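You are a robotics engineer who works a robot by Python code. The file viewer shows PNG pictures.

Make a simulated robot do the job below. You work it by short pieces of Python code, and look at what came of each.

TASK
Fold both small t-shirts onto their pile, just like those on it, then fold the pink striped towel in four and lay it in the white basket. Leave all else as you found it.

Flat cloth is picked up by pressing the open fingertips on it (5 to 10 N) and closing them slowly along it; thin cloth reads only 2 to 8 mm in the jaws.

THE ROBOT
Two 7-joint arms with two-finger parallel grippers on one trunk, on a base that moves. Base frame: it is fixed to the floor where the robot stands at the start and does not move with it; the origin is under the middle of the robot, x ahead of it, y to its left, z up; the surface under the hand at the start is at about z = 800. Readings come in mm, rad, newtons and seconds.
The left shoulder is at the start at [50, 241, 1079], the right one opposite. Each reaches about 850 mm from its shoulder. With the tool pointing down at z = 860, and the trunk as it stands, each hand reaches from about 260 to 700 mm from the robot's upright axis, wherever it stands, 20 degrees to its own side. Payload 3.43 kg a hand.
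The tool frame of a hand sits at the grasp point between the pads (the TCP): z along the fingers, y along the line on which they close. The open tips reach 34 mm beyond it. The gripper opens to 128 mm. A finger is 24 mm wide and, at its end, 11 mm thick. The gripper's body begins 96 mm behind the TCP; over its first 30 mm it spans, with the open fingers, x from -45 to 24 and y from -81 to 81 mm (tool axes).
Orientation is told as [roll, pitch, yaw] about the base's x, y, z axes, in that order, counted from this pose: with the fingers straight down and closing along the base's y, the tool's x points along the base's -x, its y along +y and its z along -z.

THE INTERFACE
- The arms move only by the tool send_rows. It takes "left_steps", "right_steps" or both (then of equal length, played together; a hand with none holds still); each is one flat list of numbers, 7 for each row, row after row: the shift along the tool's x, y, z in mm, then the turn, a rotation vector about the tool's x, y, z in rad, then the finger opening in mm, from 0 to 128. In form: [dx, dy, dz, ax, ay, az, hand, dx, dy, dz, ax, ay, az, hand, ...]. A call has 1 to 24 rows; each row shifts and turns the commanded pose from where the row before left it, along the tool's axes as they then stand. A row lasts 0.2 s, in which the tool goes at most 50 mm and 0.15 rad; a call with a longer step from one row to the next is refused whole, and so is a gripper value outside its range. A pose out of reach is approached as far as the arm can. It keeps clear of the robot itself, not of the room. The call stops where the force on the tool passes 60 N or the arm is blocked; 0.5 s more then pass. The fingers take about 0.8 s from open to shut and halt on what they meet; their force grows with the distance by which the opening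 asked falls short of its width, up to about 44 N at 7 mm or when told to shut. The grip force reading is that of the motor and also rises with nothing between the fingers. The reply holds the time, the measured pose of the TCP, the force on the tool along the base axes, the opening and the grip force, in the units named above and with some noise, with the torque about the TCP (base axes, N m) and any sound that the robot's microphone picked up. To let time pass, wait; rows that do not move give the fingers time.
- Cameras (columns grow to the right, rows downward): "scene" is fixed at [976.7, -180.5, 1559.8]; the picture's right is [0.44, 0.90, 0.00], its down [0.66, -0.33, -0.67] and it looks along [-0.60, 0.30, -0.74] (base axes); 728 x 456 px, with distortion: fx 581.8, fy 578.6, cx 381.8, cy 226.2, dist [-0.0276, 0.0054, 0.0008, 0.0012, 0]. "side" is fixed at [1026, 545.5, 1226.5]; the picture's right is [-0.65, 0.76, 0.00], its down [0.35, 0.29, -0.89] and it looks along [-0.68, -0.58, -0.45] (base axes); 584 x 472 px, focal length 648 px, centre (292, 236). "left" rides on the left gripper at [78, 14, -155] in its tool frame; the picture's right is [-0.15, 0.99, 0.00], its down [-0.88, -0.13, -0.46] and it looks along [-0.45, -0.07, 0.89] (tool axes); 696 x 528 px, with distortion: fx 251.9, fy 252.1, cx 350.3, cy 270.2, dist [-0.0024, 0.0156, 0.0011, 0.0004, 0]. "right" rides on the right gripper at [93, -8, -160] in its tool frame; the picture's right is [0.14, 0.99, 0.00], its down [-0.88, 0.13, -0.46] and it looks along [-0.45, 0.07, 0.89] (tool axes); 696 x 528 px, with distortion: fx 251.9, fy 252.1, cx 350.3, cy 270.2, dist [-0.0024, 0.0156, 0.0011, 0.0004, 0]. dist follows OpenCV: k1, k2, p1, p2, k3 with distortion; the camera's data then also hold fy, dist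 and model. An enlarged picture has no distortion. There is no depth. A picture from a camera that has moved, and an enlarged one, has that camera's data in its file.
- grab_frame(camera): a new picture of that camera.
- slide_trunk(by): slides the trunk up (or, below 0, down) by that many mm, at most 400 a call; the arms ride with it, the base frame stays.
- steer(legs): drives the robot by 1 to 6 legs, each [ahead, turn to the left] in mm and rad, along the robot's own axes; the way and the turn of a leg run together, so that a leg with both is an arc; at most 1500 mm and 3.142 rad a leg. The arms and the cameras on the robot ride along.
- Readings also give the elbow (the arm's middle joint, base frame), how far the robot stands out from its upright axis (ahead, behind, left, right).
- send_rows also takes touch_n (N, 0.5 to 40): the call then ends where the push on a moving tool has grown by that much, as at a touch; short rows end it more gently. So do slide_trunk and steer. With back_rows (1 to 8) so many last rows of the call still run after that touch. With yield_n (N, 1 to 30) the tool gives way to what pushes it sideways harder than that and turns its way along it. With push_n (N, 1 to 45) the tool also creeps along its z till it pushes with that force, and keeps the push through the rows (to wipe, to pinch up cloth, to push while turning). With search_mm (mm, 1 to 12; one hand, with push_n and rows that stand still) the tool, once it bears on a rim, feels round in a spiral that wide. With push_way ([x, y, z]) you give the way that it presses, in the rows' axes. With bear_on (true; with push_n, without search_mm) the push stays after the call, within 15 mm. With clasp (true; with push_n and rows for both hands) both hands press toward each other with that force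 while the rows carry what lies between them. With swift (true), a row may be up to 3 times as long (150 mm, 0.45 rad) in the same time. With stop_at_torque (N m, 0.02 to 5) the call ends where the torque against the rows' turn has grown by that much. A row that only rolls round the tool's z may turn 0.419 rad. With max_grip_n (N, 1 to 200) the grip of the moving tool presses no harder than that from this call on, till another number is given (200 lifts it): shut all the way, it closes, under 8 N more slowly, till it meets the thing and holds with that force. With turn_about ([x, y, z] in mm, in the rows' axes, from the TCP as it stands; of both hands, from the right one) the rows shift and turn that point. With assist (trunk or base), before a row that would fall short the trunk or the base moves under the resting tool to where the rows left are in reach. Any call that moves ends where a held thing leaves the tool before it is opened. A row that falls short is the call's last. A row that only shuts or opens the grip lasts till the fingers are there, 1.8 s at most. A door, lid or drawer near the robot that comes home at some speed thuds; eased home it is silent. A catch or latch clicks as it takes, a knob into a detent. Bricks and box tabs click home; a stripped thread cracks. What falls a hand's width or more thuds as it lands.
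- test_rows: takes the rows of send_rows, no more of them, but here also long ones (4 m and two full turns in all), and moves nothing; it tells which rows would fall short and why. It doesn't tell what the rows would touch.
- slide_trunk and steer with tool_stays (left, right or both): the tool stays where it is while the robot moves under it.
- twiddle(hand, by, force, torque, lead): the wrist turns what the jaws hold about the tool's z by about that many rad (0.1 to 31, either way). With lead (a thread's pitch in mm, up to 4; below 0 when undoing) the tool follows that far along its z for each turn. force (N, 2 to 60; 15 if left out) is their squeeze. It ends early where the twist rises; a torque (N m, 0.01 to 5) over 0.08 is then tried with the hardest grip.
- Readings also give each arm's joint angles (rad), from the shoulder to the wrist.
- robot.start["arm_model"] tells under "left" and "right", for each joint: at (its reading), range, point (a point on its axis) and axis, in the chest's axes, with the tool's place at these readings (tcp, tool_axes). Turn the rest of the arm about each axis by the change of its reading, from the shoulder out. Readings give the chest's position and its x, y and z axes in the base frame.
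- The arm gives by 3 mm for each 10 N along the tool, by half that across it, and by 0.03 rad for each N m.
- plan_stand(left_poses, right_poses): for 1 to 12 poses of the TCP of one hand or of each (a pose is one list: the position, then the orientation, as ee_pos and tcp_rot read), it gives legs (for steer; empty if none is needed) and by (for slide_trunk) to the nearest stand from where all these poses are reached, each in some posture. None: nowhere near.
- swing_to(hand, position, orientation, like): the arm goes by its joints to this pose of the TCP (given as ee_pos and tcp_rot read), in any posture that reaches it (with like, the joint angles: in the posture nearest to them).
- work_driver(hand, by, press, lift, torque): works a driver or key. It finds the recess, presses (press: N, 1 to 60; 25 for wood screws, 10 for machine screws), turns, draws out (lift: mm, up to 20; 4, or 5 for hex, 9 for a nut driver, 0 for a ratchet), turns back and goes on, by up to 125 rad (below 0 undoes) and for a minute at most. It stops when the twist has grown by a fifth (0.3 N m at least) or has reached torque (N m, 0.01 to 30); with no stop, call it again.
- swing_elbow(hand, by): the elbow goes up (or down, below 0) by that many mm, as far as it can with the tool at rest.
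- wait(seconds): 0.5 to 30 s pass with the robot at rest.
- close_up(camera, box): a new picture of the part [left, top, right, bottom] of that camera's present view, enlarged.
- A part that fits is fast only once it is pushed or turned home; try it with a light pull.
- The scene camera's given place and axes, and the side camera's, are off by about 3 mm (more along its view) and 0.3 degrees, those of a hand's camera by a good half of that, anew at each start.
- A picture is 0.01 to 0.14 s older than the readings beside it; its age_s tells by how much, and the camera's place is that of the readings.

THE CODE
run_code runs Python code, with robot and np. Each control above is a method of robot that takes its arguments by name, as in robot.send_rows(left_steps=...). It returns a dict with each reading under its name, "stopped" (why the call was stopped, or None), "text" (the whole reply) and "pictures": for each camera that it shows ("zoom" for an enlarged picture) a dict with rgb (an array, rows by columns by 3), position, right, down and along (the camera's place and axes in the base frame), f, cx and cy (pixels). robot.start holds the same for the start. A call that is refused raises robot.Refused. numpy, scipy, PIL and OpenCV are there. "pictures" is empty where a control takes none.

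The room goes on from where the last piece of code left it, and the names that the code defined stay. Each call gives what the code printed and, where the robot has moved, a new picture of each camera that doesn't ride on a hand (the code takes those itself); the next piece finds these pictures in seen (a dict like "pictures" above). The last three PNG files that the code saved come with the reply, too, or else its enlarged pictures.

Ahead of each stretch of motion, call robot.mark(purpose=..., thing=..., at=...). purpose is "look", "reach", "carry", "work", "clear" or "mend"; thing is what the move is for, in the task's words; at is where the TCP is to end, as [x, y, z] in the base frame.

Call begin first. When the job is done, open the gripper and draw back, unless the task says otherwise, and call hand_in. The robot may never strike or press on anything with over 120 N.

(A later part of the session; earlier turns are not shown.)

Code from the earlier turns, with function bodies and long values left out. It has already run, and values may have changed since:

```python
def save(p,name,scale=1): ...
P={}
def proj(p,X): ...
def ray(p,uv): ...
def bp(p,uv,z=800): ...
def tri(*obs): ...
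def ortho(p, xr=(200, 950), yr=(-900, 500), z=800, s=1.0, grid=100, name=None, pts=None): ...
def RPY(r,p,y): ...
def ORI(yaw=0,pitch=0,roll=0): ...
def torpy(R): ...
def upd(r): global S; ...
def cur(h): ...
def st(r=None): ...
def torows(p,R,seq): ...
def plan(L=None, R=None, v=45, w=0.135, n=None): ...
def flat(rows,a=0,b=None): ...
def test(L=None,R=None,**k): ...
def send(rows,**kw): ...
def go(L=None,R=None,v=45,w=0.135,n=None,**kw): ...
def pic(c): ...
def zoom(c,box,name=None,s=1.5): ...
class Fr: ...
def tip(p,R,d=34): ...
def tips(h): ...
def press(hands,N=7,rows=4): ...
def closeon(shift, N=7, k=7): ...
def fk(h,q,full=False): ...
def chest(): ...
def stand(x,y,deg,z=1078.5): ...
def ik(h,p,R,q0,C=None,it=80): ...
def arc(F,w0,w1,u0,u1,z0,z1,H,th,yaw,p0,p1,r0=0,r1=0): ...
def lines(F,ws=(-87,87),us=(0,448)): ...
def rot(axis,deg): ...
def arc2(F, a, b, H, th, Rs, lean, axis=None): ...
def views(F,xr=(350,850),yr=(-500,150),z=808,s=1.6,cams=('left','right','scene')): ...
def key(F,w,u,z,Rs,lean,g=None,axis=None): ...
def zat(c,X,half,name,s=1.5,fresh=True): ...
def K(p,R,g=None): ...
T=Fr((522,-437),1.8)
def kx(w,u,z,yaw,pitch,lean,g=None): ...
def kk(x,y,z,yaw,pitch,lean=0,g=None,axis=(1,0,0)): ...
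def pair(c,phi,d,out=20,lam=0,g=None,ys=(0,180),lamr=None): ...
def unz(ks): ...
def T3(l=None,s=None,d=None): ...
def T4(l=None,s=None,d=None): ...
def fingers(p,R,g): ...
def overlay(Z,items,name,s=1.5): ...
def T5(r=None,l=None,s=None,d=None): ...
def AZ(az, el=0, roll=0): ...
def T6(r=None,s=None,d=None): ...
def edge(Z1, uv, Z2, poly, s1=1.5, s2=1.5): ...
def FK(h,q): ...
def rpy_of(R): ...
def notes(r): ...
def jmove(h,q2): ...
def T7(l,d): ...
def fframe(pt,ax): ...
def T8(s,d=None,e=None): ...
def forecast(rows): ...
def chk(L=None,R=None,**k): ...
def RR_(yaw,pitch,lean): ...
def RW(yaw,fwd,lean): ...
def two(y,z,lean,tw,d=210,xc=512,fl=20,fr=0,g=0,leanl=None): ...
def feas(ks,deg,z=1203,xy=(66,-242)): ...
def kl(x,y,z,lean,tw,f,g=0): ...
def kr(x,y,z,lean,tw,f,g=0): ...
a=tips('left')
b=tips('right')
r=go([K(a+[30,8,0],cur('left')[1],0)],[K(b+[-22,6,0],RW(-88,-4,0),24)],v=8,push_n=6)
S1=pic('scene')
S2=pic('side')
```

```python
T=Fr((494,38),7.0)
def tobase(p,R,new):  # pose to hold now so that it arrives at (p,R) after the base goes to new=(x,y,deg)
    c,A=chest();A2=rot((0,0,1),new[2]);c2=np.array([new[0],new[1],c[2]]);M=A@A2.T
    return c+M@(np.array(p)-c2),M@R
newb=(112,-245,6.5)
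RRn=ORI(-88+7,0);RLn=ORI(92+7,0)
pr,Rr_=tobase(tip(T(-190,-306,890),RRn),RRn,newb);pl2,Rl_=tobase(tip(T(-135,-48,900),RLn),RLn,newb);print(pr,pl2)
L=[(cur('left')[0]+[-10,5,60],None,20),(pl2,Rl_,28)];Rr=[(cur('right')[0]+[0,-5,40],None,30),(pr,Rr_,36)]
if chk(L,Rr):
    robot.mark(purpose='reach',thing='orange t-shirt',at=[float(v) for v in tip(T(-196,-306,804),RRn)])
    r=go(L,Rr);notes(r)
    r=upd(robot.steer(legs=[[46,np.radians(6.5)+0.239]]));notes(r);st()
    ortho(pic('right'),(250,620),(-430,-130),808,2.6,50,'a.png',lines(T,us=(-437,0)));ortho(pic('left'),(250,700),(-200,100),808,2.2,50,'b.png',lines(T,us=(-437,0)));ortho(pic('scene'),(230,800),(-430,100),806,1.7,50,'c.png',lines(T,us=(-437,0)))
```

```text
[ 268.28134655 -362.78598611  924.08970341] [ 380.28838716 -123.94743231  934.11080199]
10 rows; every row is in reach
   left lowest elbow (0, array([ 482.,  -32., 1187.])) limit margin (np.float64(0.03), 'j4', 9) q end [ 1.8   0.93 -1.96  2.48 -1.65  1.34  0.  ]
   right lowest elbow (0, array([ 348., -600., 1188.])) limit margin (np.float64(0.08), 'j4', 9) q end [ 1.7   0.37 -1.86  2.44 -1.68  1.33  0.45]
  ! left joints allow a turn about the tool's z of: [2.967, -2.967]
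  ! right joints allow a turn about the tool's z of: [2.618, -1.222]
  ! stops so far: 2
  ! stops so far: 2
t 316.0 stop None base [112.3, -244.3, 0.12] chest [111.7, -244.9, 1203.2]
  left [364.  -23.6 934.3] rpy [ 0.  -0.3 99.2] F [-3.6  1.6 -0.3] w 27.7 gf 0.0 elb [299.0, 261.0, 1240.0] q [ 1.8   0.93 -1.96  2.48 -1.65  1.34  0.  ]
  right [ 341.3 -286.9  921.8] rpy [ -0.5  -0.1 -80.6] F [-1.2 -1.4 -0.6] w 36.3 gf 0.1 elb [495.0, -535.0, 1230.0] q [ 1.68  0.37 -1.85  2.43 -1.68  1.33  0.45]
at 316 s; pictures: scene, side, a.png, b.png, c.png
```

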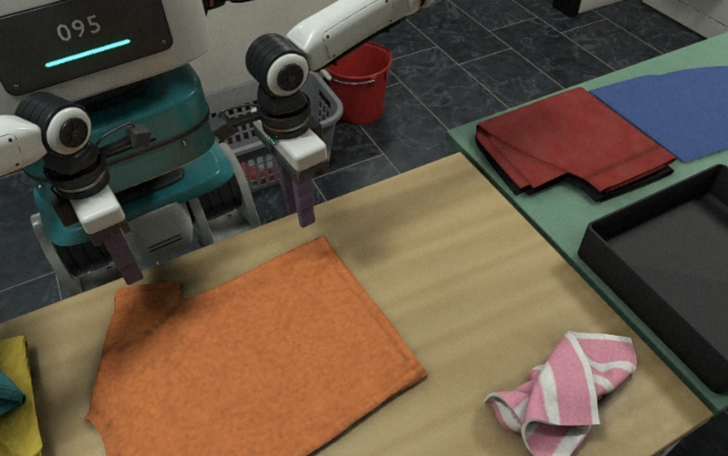

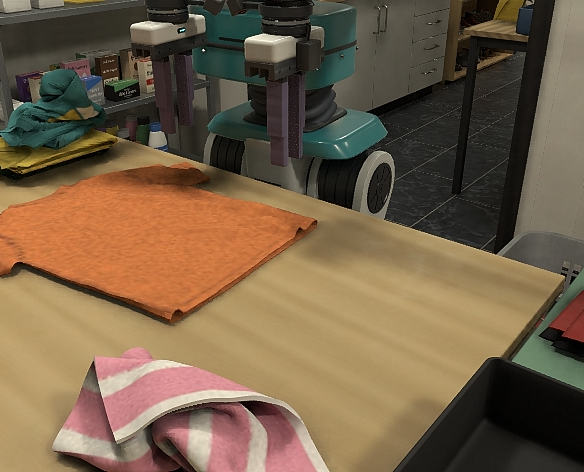

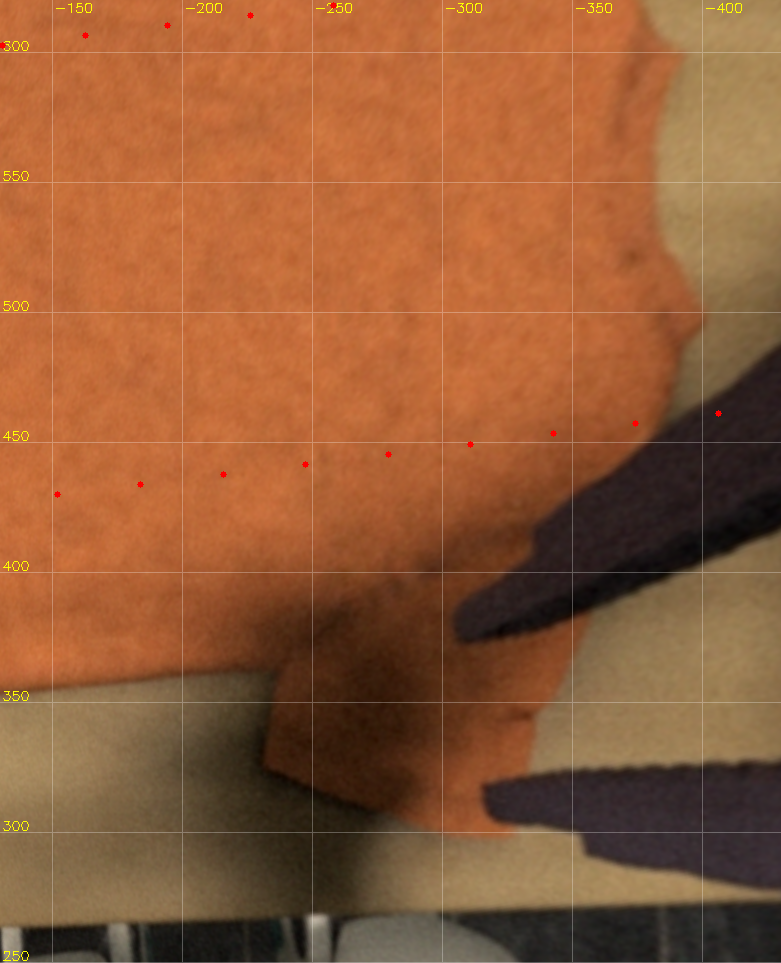

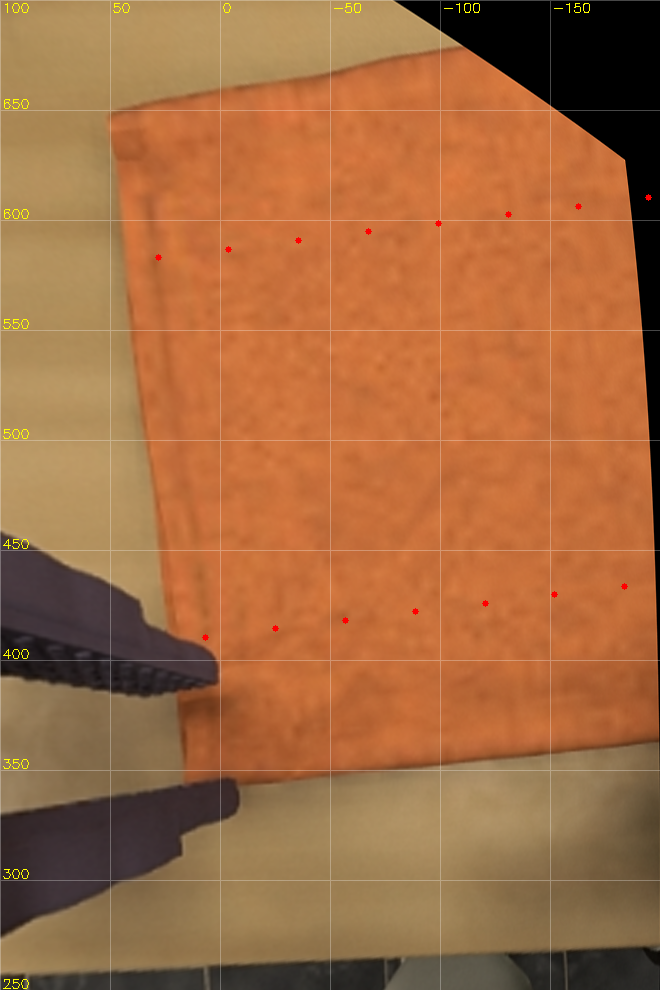

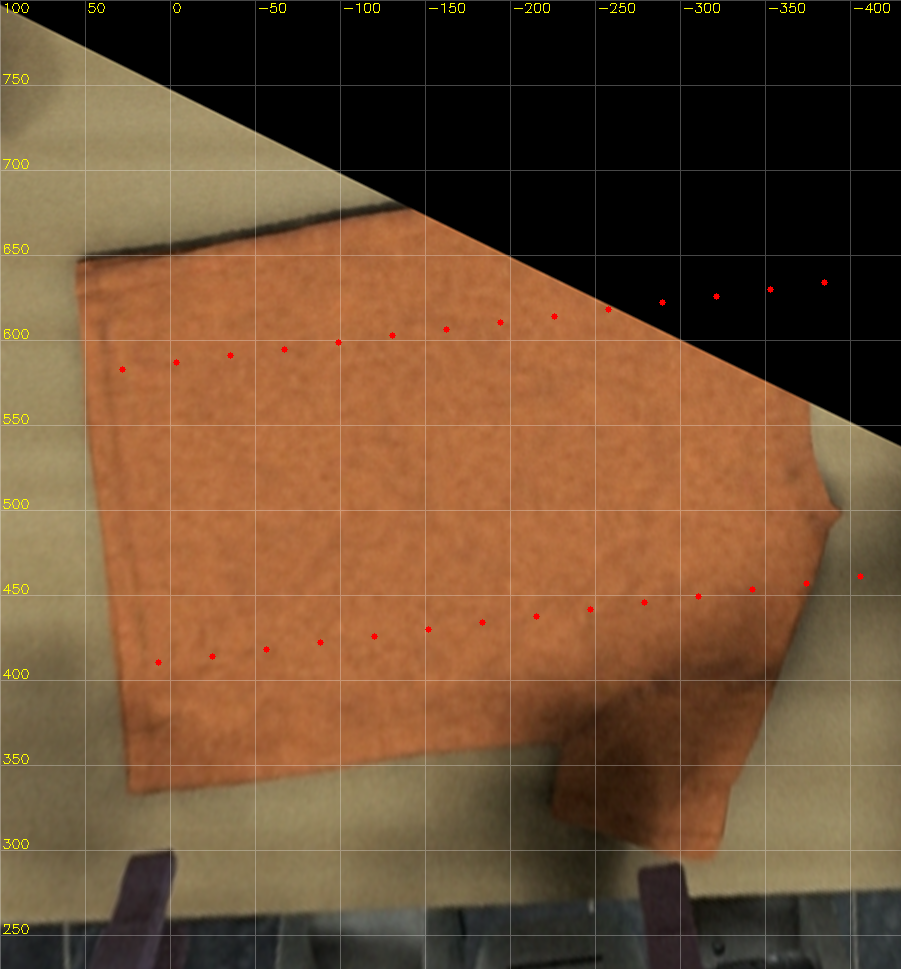

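```python
T=Fr((498,33),6.7)
RRn=ORI(-88+6.7,0);RLn=ORI(92+6.7,0)
L=[K(T(-141,-45,830),RLn,28),K(T(-141,-45,805),RLn,28)];Rr=[K(T(-202,-311,830),RRn,36),K(T(-202,-311,805),RRn,36)]
th=list(range(15,181,15))
La=arc2(T,(-130,-45,804),(-52,-45,821),24,th,RLn,28);Ra=arc2(T,(-188,-311,804),(-5,-311,834),78,th,RRn,32)
if chk(L+La,Rr+Ra,v=[35,15]+[45]*12):
    robot.mark(purpose='reach',thing='orange t-shirt',at=[float(v) for v in Rr[-1][0]])
    r=go(L,Rr,v=[35,15]);notes(r)
    r=press(['left','right'],N=8,rows=4);r=closeon({'left':-11,'right':14},N=8);notes(r);st();print(T.inv(tips('left')),T.inv(tips('right')))
    zat('left',tips('left'),110,'a.png');zat('right',tips('right'),110,'b.png')
```

```text
17 rows; every row is in reach
   left lowest elbow (16, array([ 380.,  187., 1183.])) limit margin (np.float64(0.05), 'j4', 0) q end [ 1.52  0.58 -1.96  1.53 -1.2   1.46 -0.69]
   right lowest elbow (16, array([ 498., -485., 1160.])) limit margin (np.float64(0.08), 'j4', 1) q end [ 1.45  0.21 -1.86  1.06 -1.11  1.62 -0.8 ]
  ! left joints allow a turn about the tool's z of: [3.142, -3.142]
  ! right joints allow a turn about the tool's z of: [2.967, -0.524]
  ! stops so far: 2
  ! left joints allow a turn about the tool's z of: [3.142, -3.142]
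  ! right joints allow a turn about the tool's z of: [2.967, -0.698]
  ! stops so far: 2
t 320.5 stop None base [112.4, -244.2, 0.122] chest [111.1, -244.7, 1202.2]
  left [373.6 -27.1 836.3] rpy [ 0.1  0.  98.7] F [-5.2  1.7  8.5] w 2.6 gf 29.7 elb [324.0, 245.0, 1190.0] q [ 1.56  0.84 -2.1   2.33 -1.97  1.2   0.03]
  right [ 345.4 -297.4  836.7] rpy [ -0.1   0.  -81. ] F [-4.8 -2.2  7. ] w 3.6 gf 9.3 elb [494.0, -539.0, 1173.0] q [ 1.5   0.38 -2.07  2.35 -2.    1.25  0.45]
[-130.6  -45.2] [-190.2 -310.3]
at 321 s; pictures: scene, side, a.png, b.png
```

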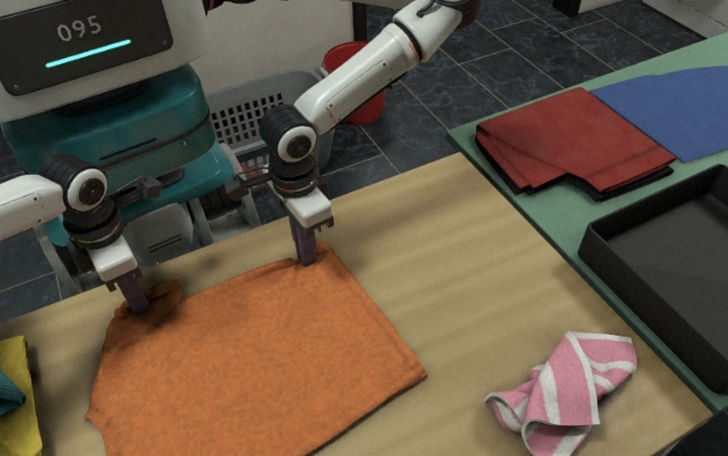

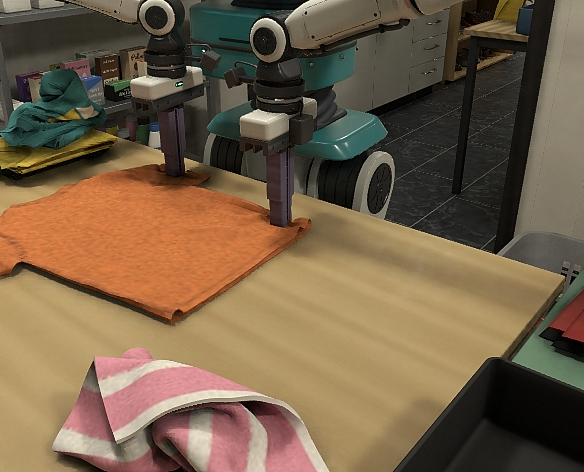

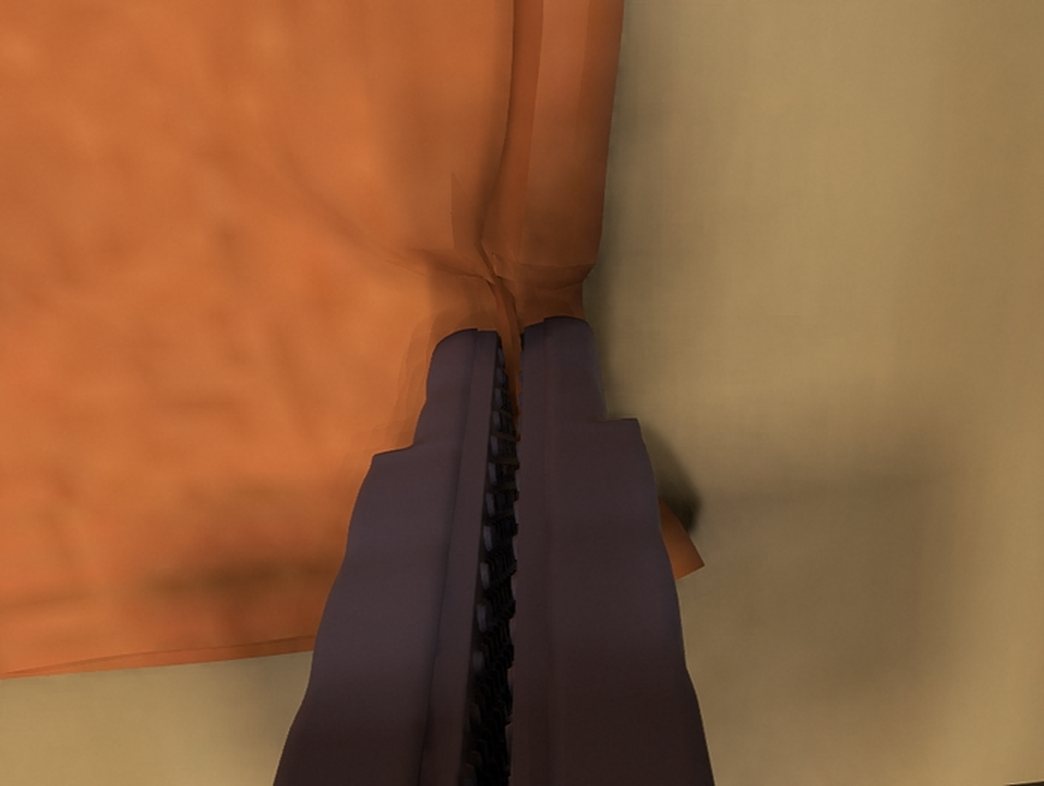

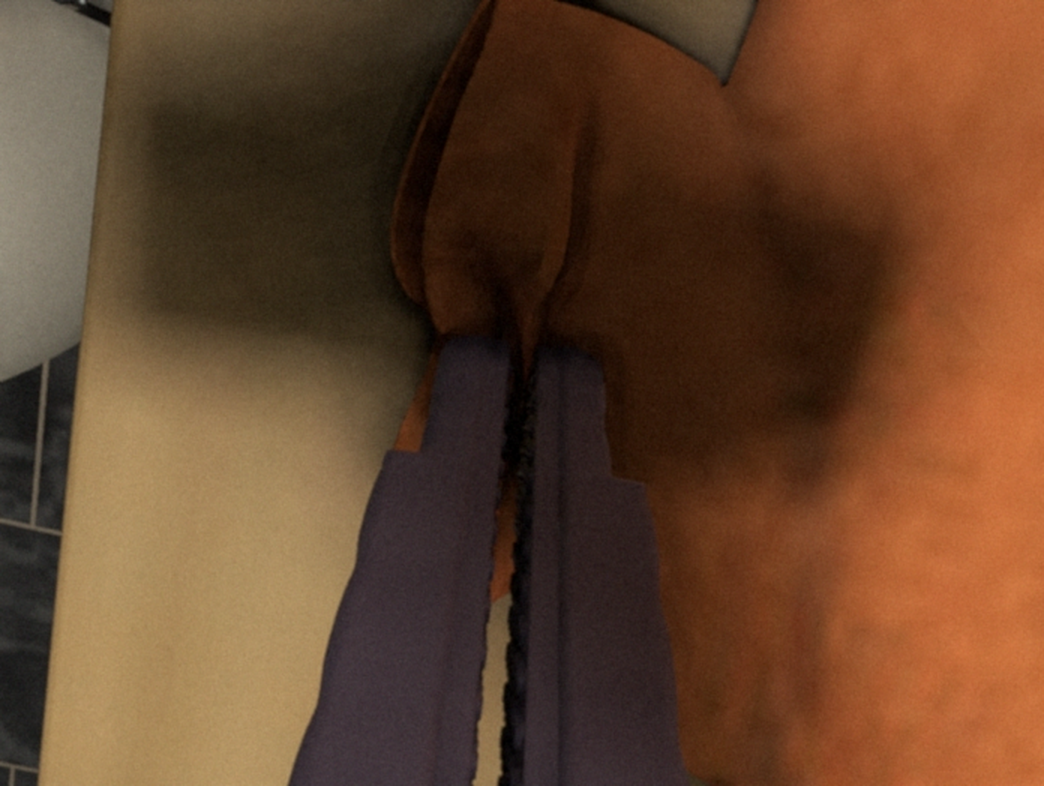

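```python
La=arc2(T,(-130,-45,805),(-52,-45,821),24,th,RLn,28);Ra=arc2(T,(-190,-311,805),(-6,-311,834),78,th,RRn,32)
robot.mark(purpose='work',thing='orange t-shirt',at=[float(v) for v in Ra[-1][0]])
r=go(La,Ra);notes(r);st()
ortho(pic('right'),(330,700),(-430,-130),812,2.6,50,'a.png',lines(T,us=(-437,0)));ortho(pic('left'),(330,700),(-250,100),812,2.2,50,'b.png',lines(T,us=(-437,0)));zat('side',(480,-180,815),170,'c.png');
```

```text
! left joints allow a turn about the tool's z of: [2.269, -3.84]
  ! right joints allow a turn about the tool's z of: [4.014, -2.269]
  ! stops so far: 2
t 323.4 stop None base [112.4, -244.3, 0.122] chest [111.9, -244.7, 1203.7]
  left [467.6 -15.2 848.2] rpy [27.8 -0.9 98.5] F [-2.5  1.4  1.2] w 2.6 gf 29.5 elb [379.0, 188.0, 1180.0] q [ 1.51  0.58 -1.96  1.53 -1.21  1.45 -0.69]
  right [ 547.8 -275.5  860. ] rpy [-31.8   1.1 -81.8] F [-0.3 -1.2 -0.8] w 3.3 gf 8.7 elb [498.0, -488.0, 1155.0] q [ 1.43  0.22 -1.83  1.06 -1.14  1.62 -0.79]
at 323 s; pictures: scene, side, a.png, b.png, c.png
```

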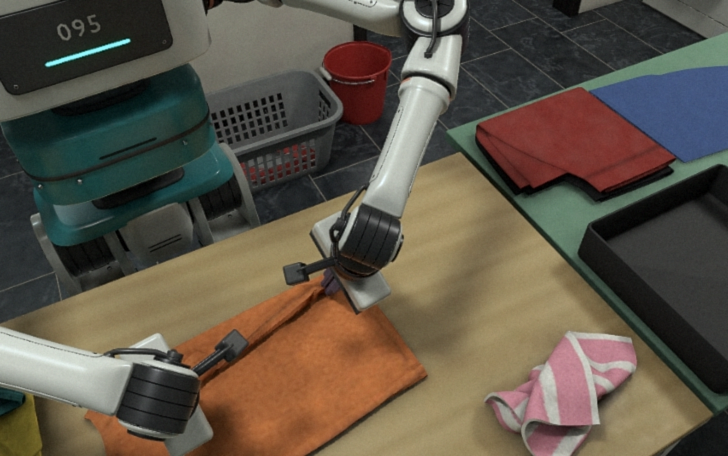

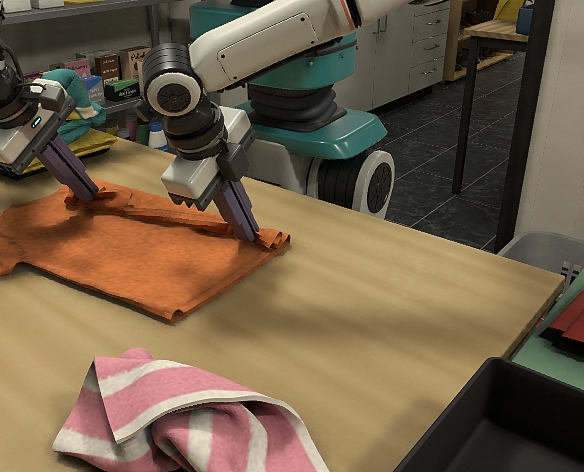

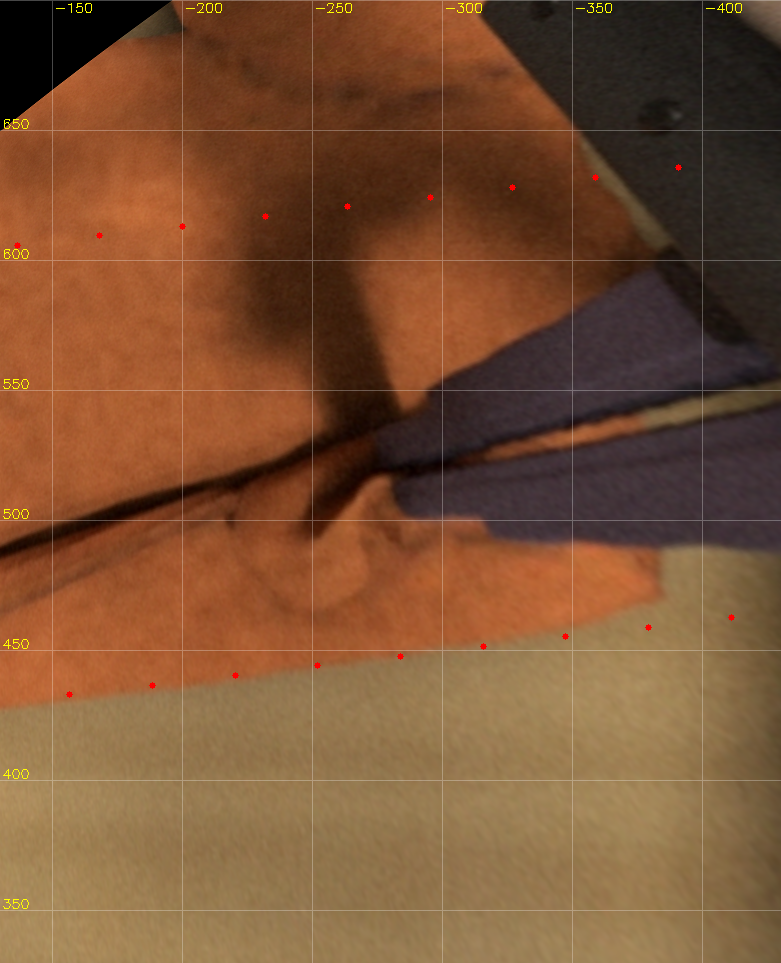

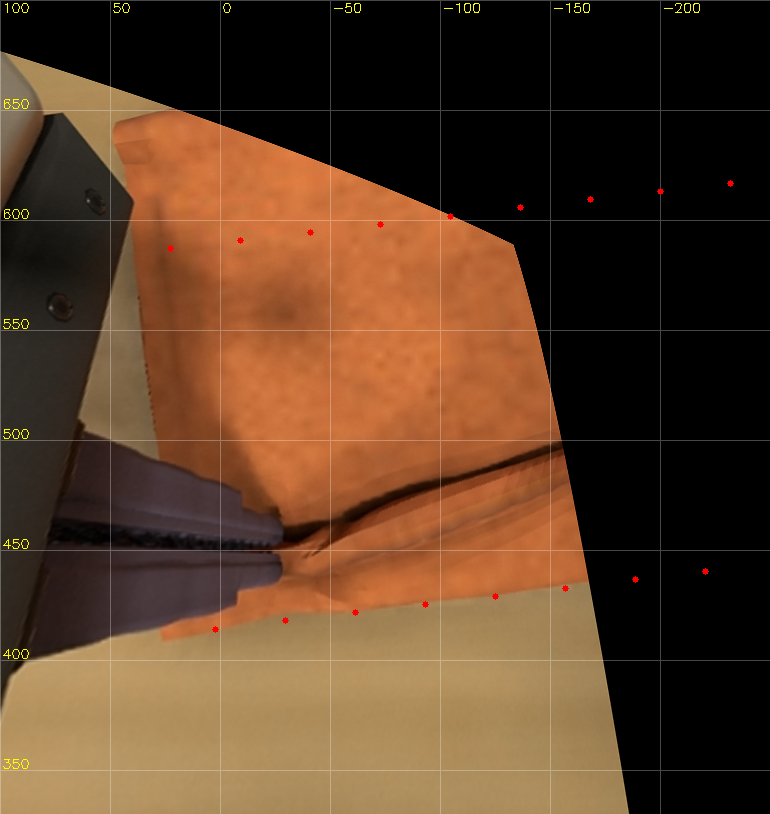

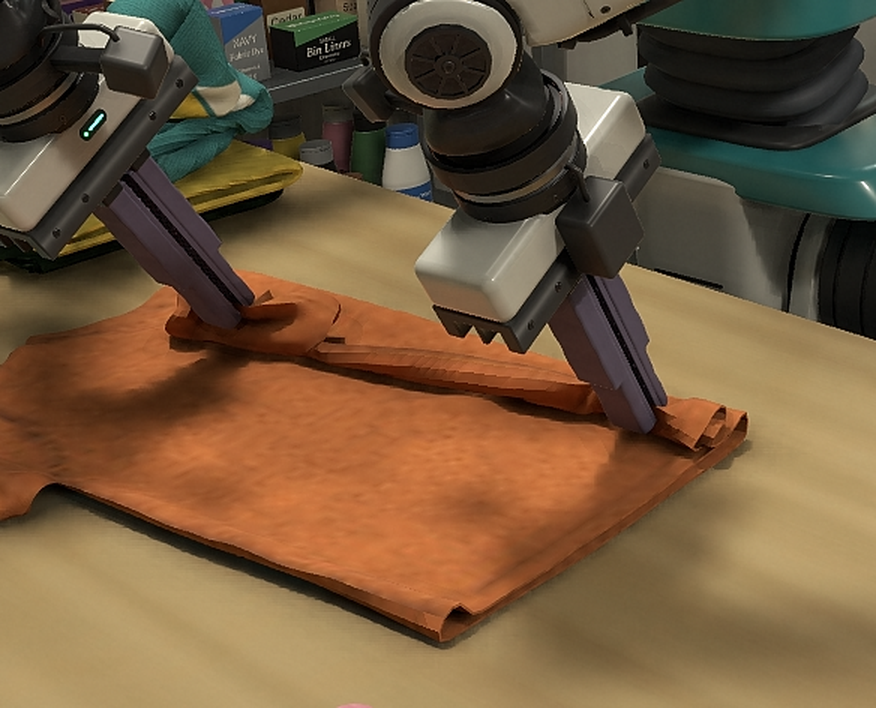

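```python
L=[key(T,-46,-45,823,RLn,28,26),key(T,-30,-45,850,RLn,20,28),key(T,-45,-45,900,RLn,0,28)]
Rr=[key(T,4,-311,836,RRn,32,32),key(T,25,-311,865,RRn,22,34),key(T,-20,-300,915,RRn,0,34)]
if chk(L,Rr,n=[3,1,0]):
    robot.mark(purpose='clear',thing='orange t-shirt',at=[float(v) for v in Rr[-1][0]])
    r=go(L,Rr,n=[3,1,0]);notes(r);st()
    Zb=zat('right',T(-20,-290,815),110,'a.png');ortho(pic('scene'),(330,750),(-430,100),812,2.2,50,'b.png',lines(T,us=(-437,0)));Zd=zat('side',(480,-180,815),140,'c.png');
```

```text
8 rows; every row is in reach
   left lowest elbow (0, array([ 380.,  187., 1181.])) limit margin (np.float64(0.38), 'j4', 7) q end [ 1.8   0.82 -1.95  2.14 -1.55  1.31 -0.26]
   right lowest elbow (0, array([ 498., -485., 1155.])) limit margin (np.float64(0.36), 'j6', 2) q end [ 1.77  0.44 -1.85  1.91 -1.46  1.33 -0.17]
  ! left joints allow a turn about the tool's z of: [2.618, -3.142]
  ! right joints allow a turn about the tool's z of: [3.142, -2.793]
  ! stops so far: 2
t 325.8 stop None base [112.4, -244.3, 0.122] chest [111.7, -244.6, 1203.7]
  left [459.2 -16.9 934. ] rpy [ 0.   0.2 98.7] F [-2.   0.9  0.2] w 27.1 gf 0.0 elb [324.0, 241.0, 1247.0] q [ 1.8   0.83 -1.95  2.14 -1.55  1.31 -0.26]
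  right [ 513.9 -266.2  949. ] rpy [  0.1  -0.2 -81.5] F [-1.8 -1.3 -2.2] w 34.3 gf 0.1 elb [487.0, -558.0, 1250.0] q [ 1.75  0.44 -1.83  1.9  -1.48  1.35 -0.17]
at 326 s; pictures: scene, side, a.png, b.png, c.png
```

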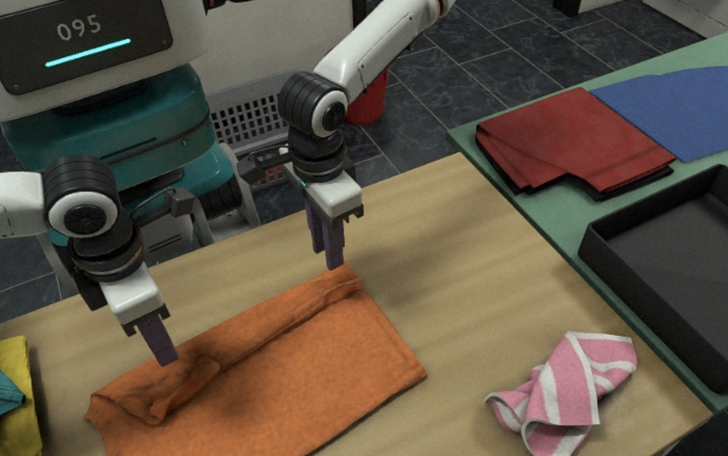

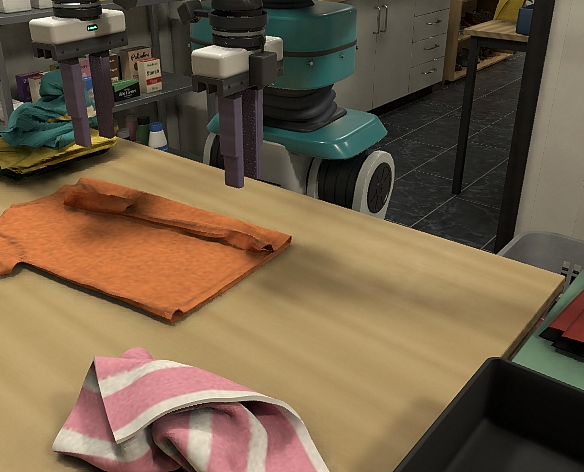

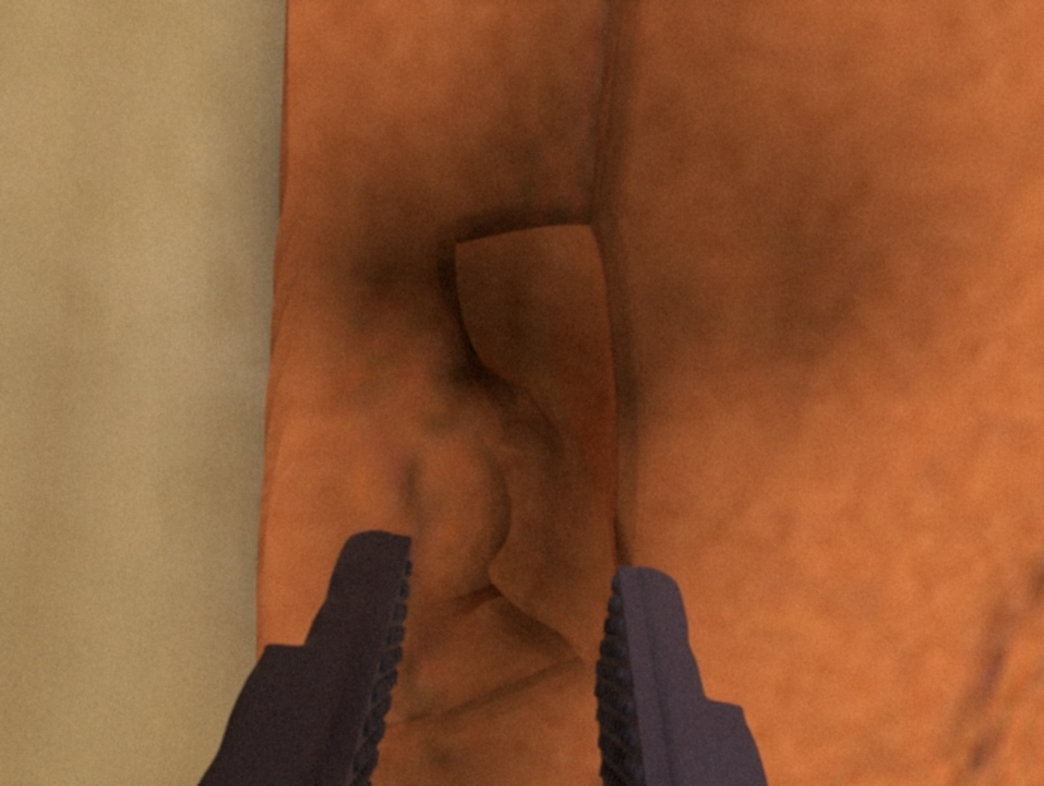

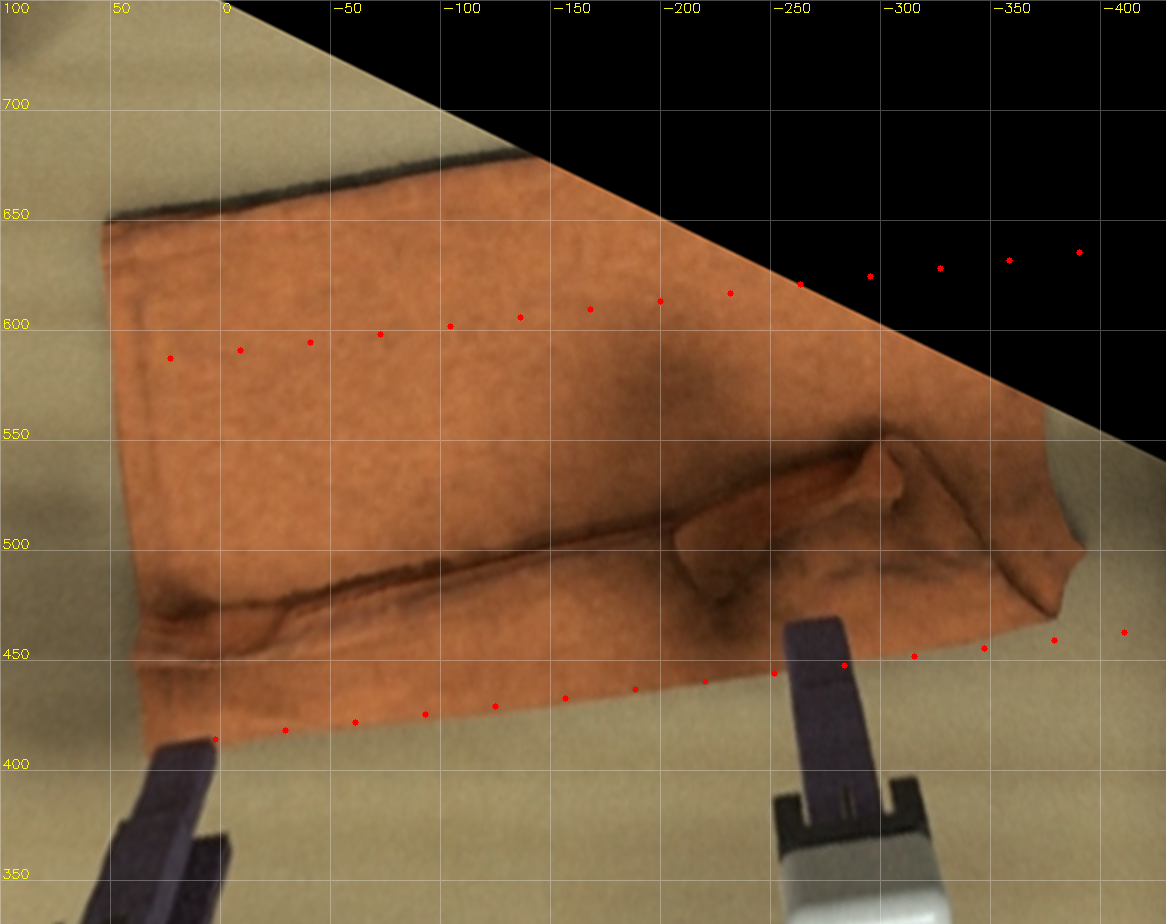

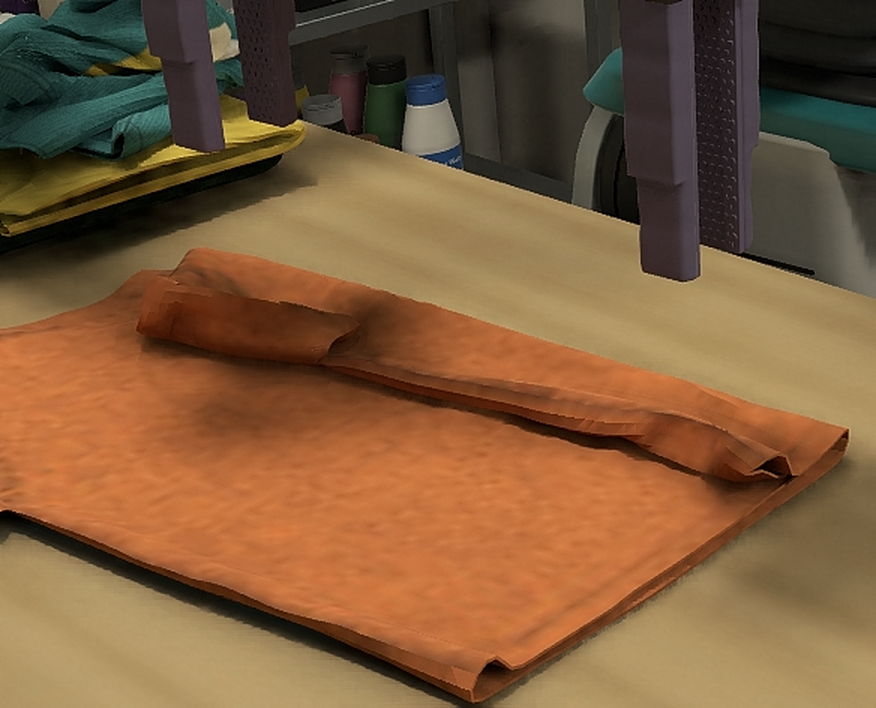

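```python
Rk=RW(6.7,8,0)
Rr=[K(T(-68,-291,850),Rk,42),K(T(-68,-291,821),Rk,42),K(T(-10,-291,820),Rk,42),K(T(50,-291,817),Rk,42),K(T(70,-295,850),RW(-15,10,0),40),K(T(110,-305,905),RW(-60,15,0),36)]
RLf=RW(92+6.7,15,0)
L=[K(T(0,-45,900),RW(98.7,5,0),28),K(T(20,-45,900),RW(98.7,7,0),28),K(T(60,-45,900),RW(98.7,10,0),28),K(T(100,-45,900),RW(98.7,12,0),28),K(T(115,-45,900),RLf,28),K(T(130,-45,900),RLf,28)]
if chk(L,Rr,v=[45,20,22,22,35,45]):
    robot.mark(purpose='work',thing='orange t-shirt',at=[float(v) for v in Rr[3][0]])
    r=go(L,Rr,v=[45,20,22,22,35,45]);notes(r);st()
    ortho(pic('right'),(430,830),(-430,-130),808,2.4,50,'a.png',lines(T,us=(-437,0)));ortho(pic('left'),(400,780),(-250,100),808,2.2,50,'b.png',lines(T,us=(-437,0)));Zd=zat('side',(540,-200,815),140,'c.png');
```

```text
29 rows; every row is in reach
   left lowest elbow (28, array([ 359.,  211., 1238.])) limit margin (np.float64(0.38), 'j4', 0) q end [ 1.73  0.68 -1.93  1.7  -1.69  1.14 -0.48]
   right lowest elbow (19, array([ 498., -520., 1210.])) limit margin (np.float64(0.38), 'j4', 11) q end [ 1.73  0.37 -1.9   1.65 -1.71  1.25 -0.65]
  ! left joints allow a turn about the tool's z of: [2.443, -3.491]
  ! right joints allow a turn about the tool's z of: [3.665, -2.269]
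  ! stops so far: 2
t 332.6 stop None base [112.4, -244.2, 0.122] chest [112.0, -244.5, 1202.2]
  left [622.7   3.5 933.2] rpy [-14.4   2.1  98.4] F [-3.7  2.6 -0.4] w 27.1 gf 0.0 elb [359.0, 211.0, 1236.0] q [ 1.73  0.68 -1.92  1.7  -1.69  1.16 -0.49]
  right [ 634.  -256.8  937.5] rpy [ 13.   -7.2 -60.9] F [-2.5 -0.4 -2.7] w 37.3 gf 0.1 elb [493.0, -536.0, 1246.0] q [ 1.74  0.37 -1.9   1.65 -1.7   1.24 -0.65]
at 333 s; pictures: scene, side, a.png, b.png, c.png
```

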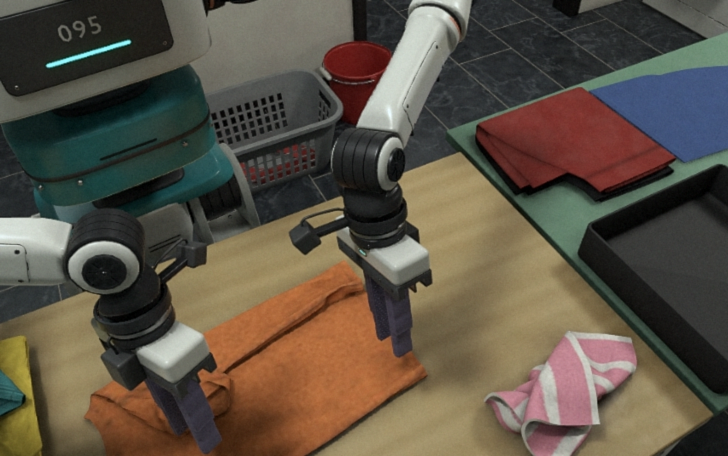

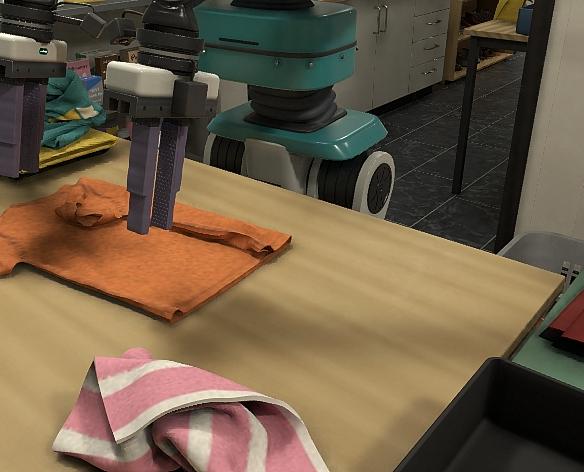

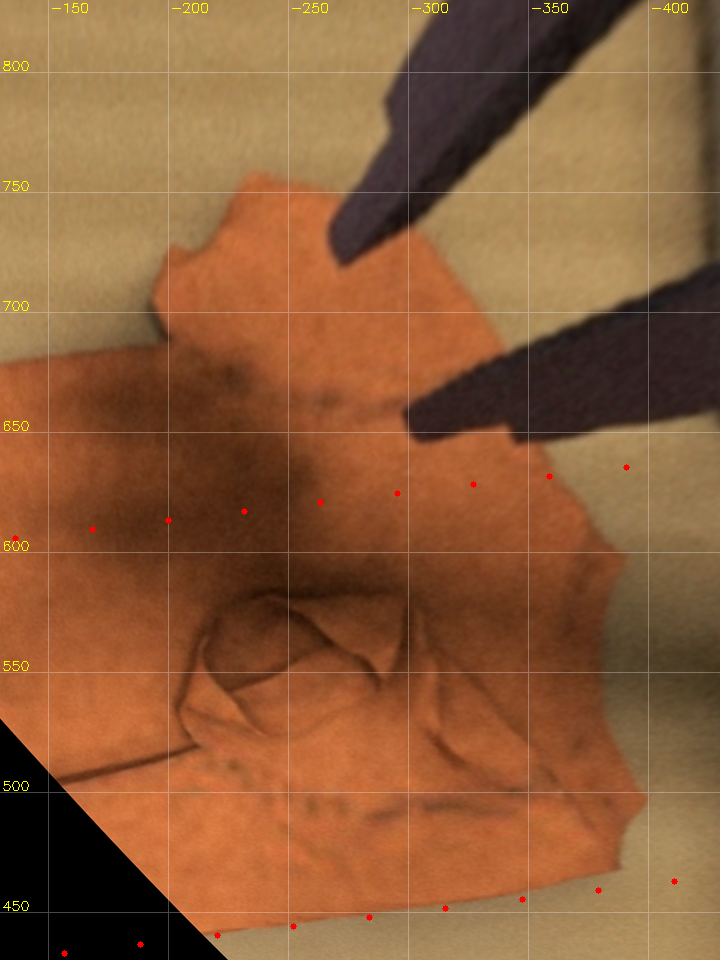

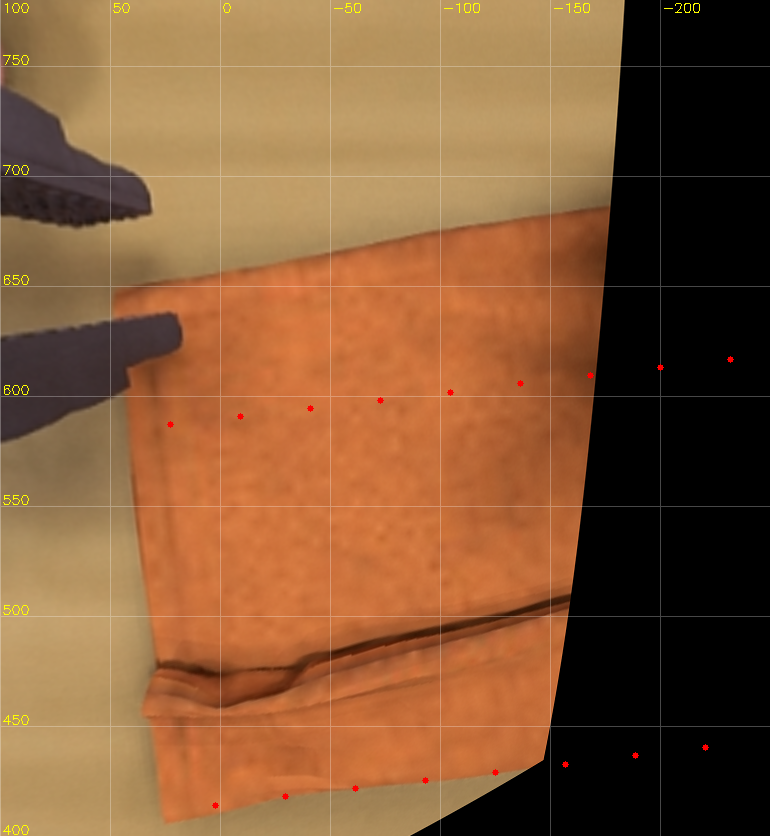

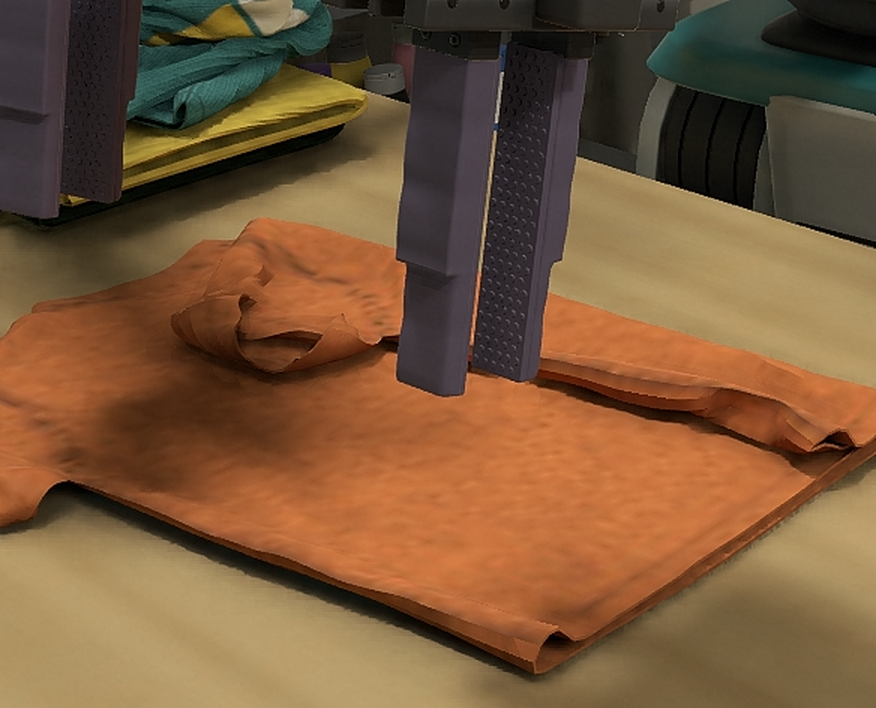

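```python
Zb=zat('right',(555,-260,820),60,'a.png');Zd=zat('side',(555,-260,820),50,'c.png');Za=zat('right',(725,-260,810),75,'b.png')
```

```text
at 333 s; pictures: a.png, c.png, b.png
```

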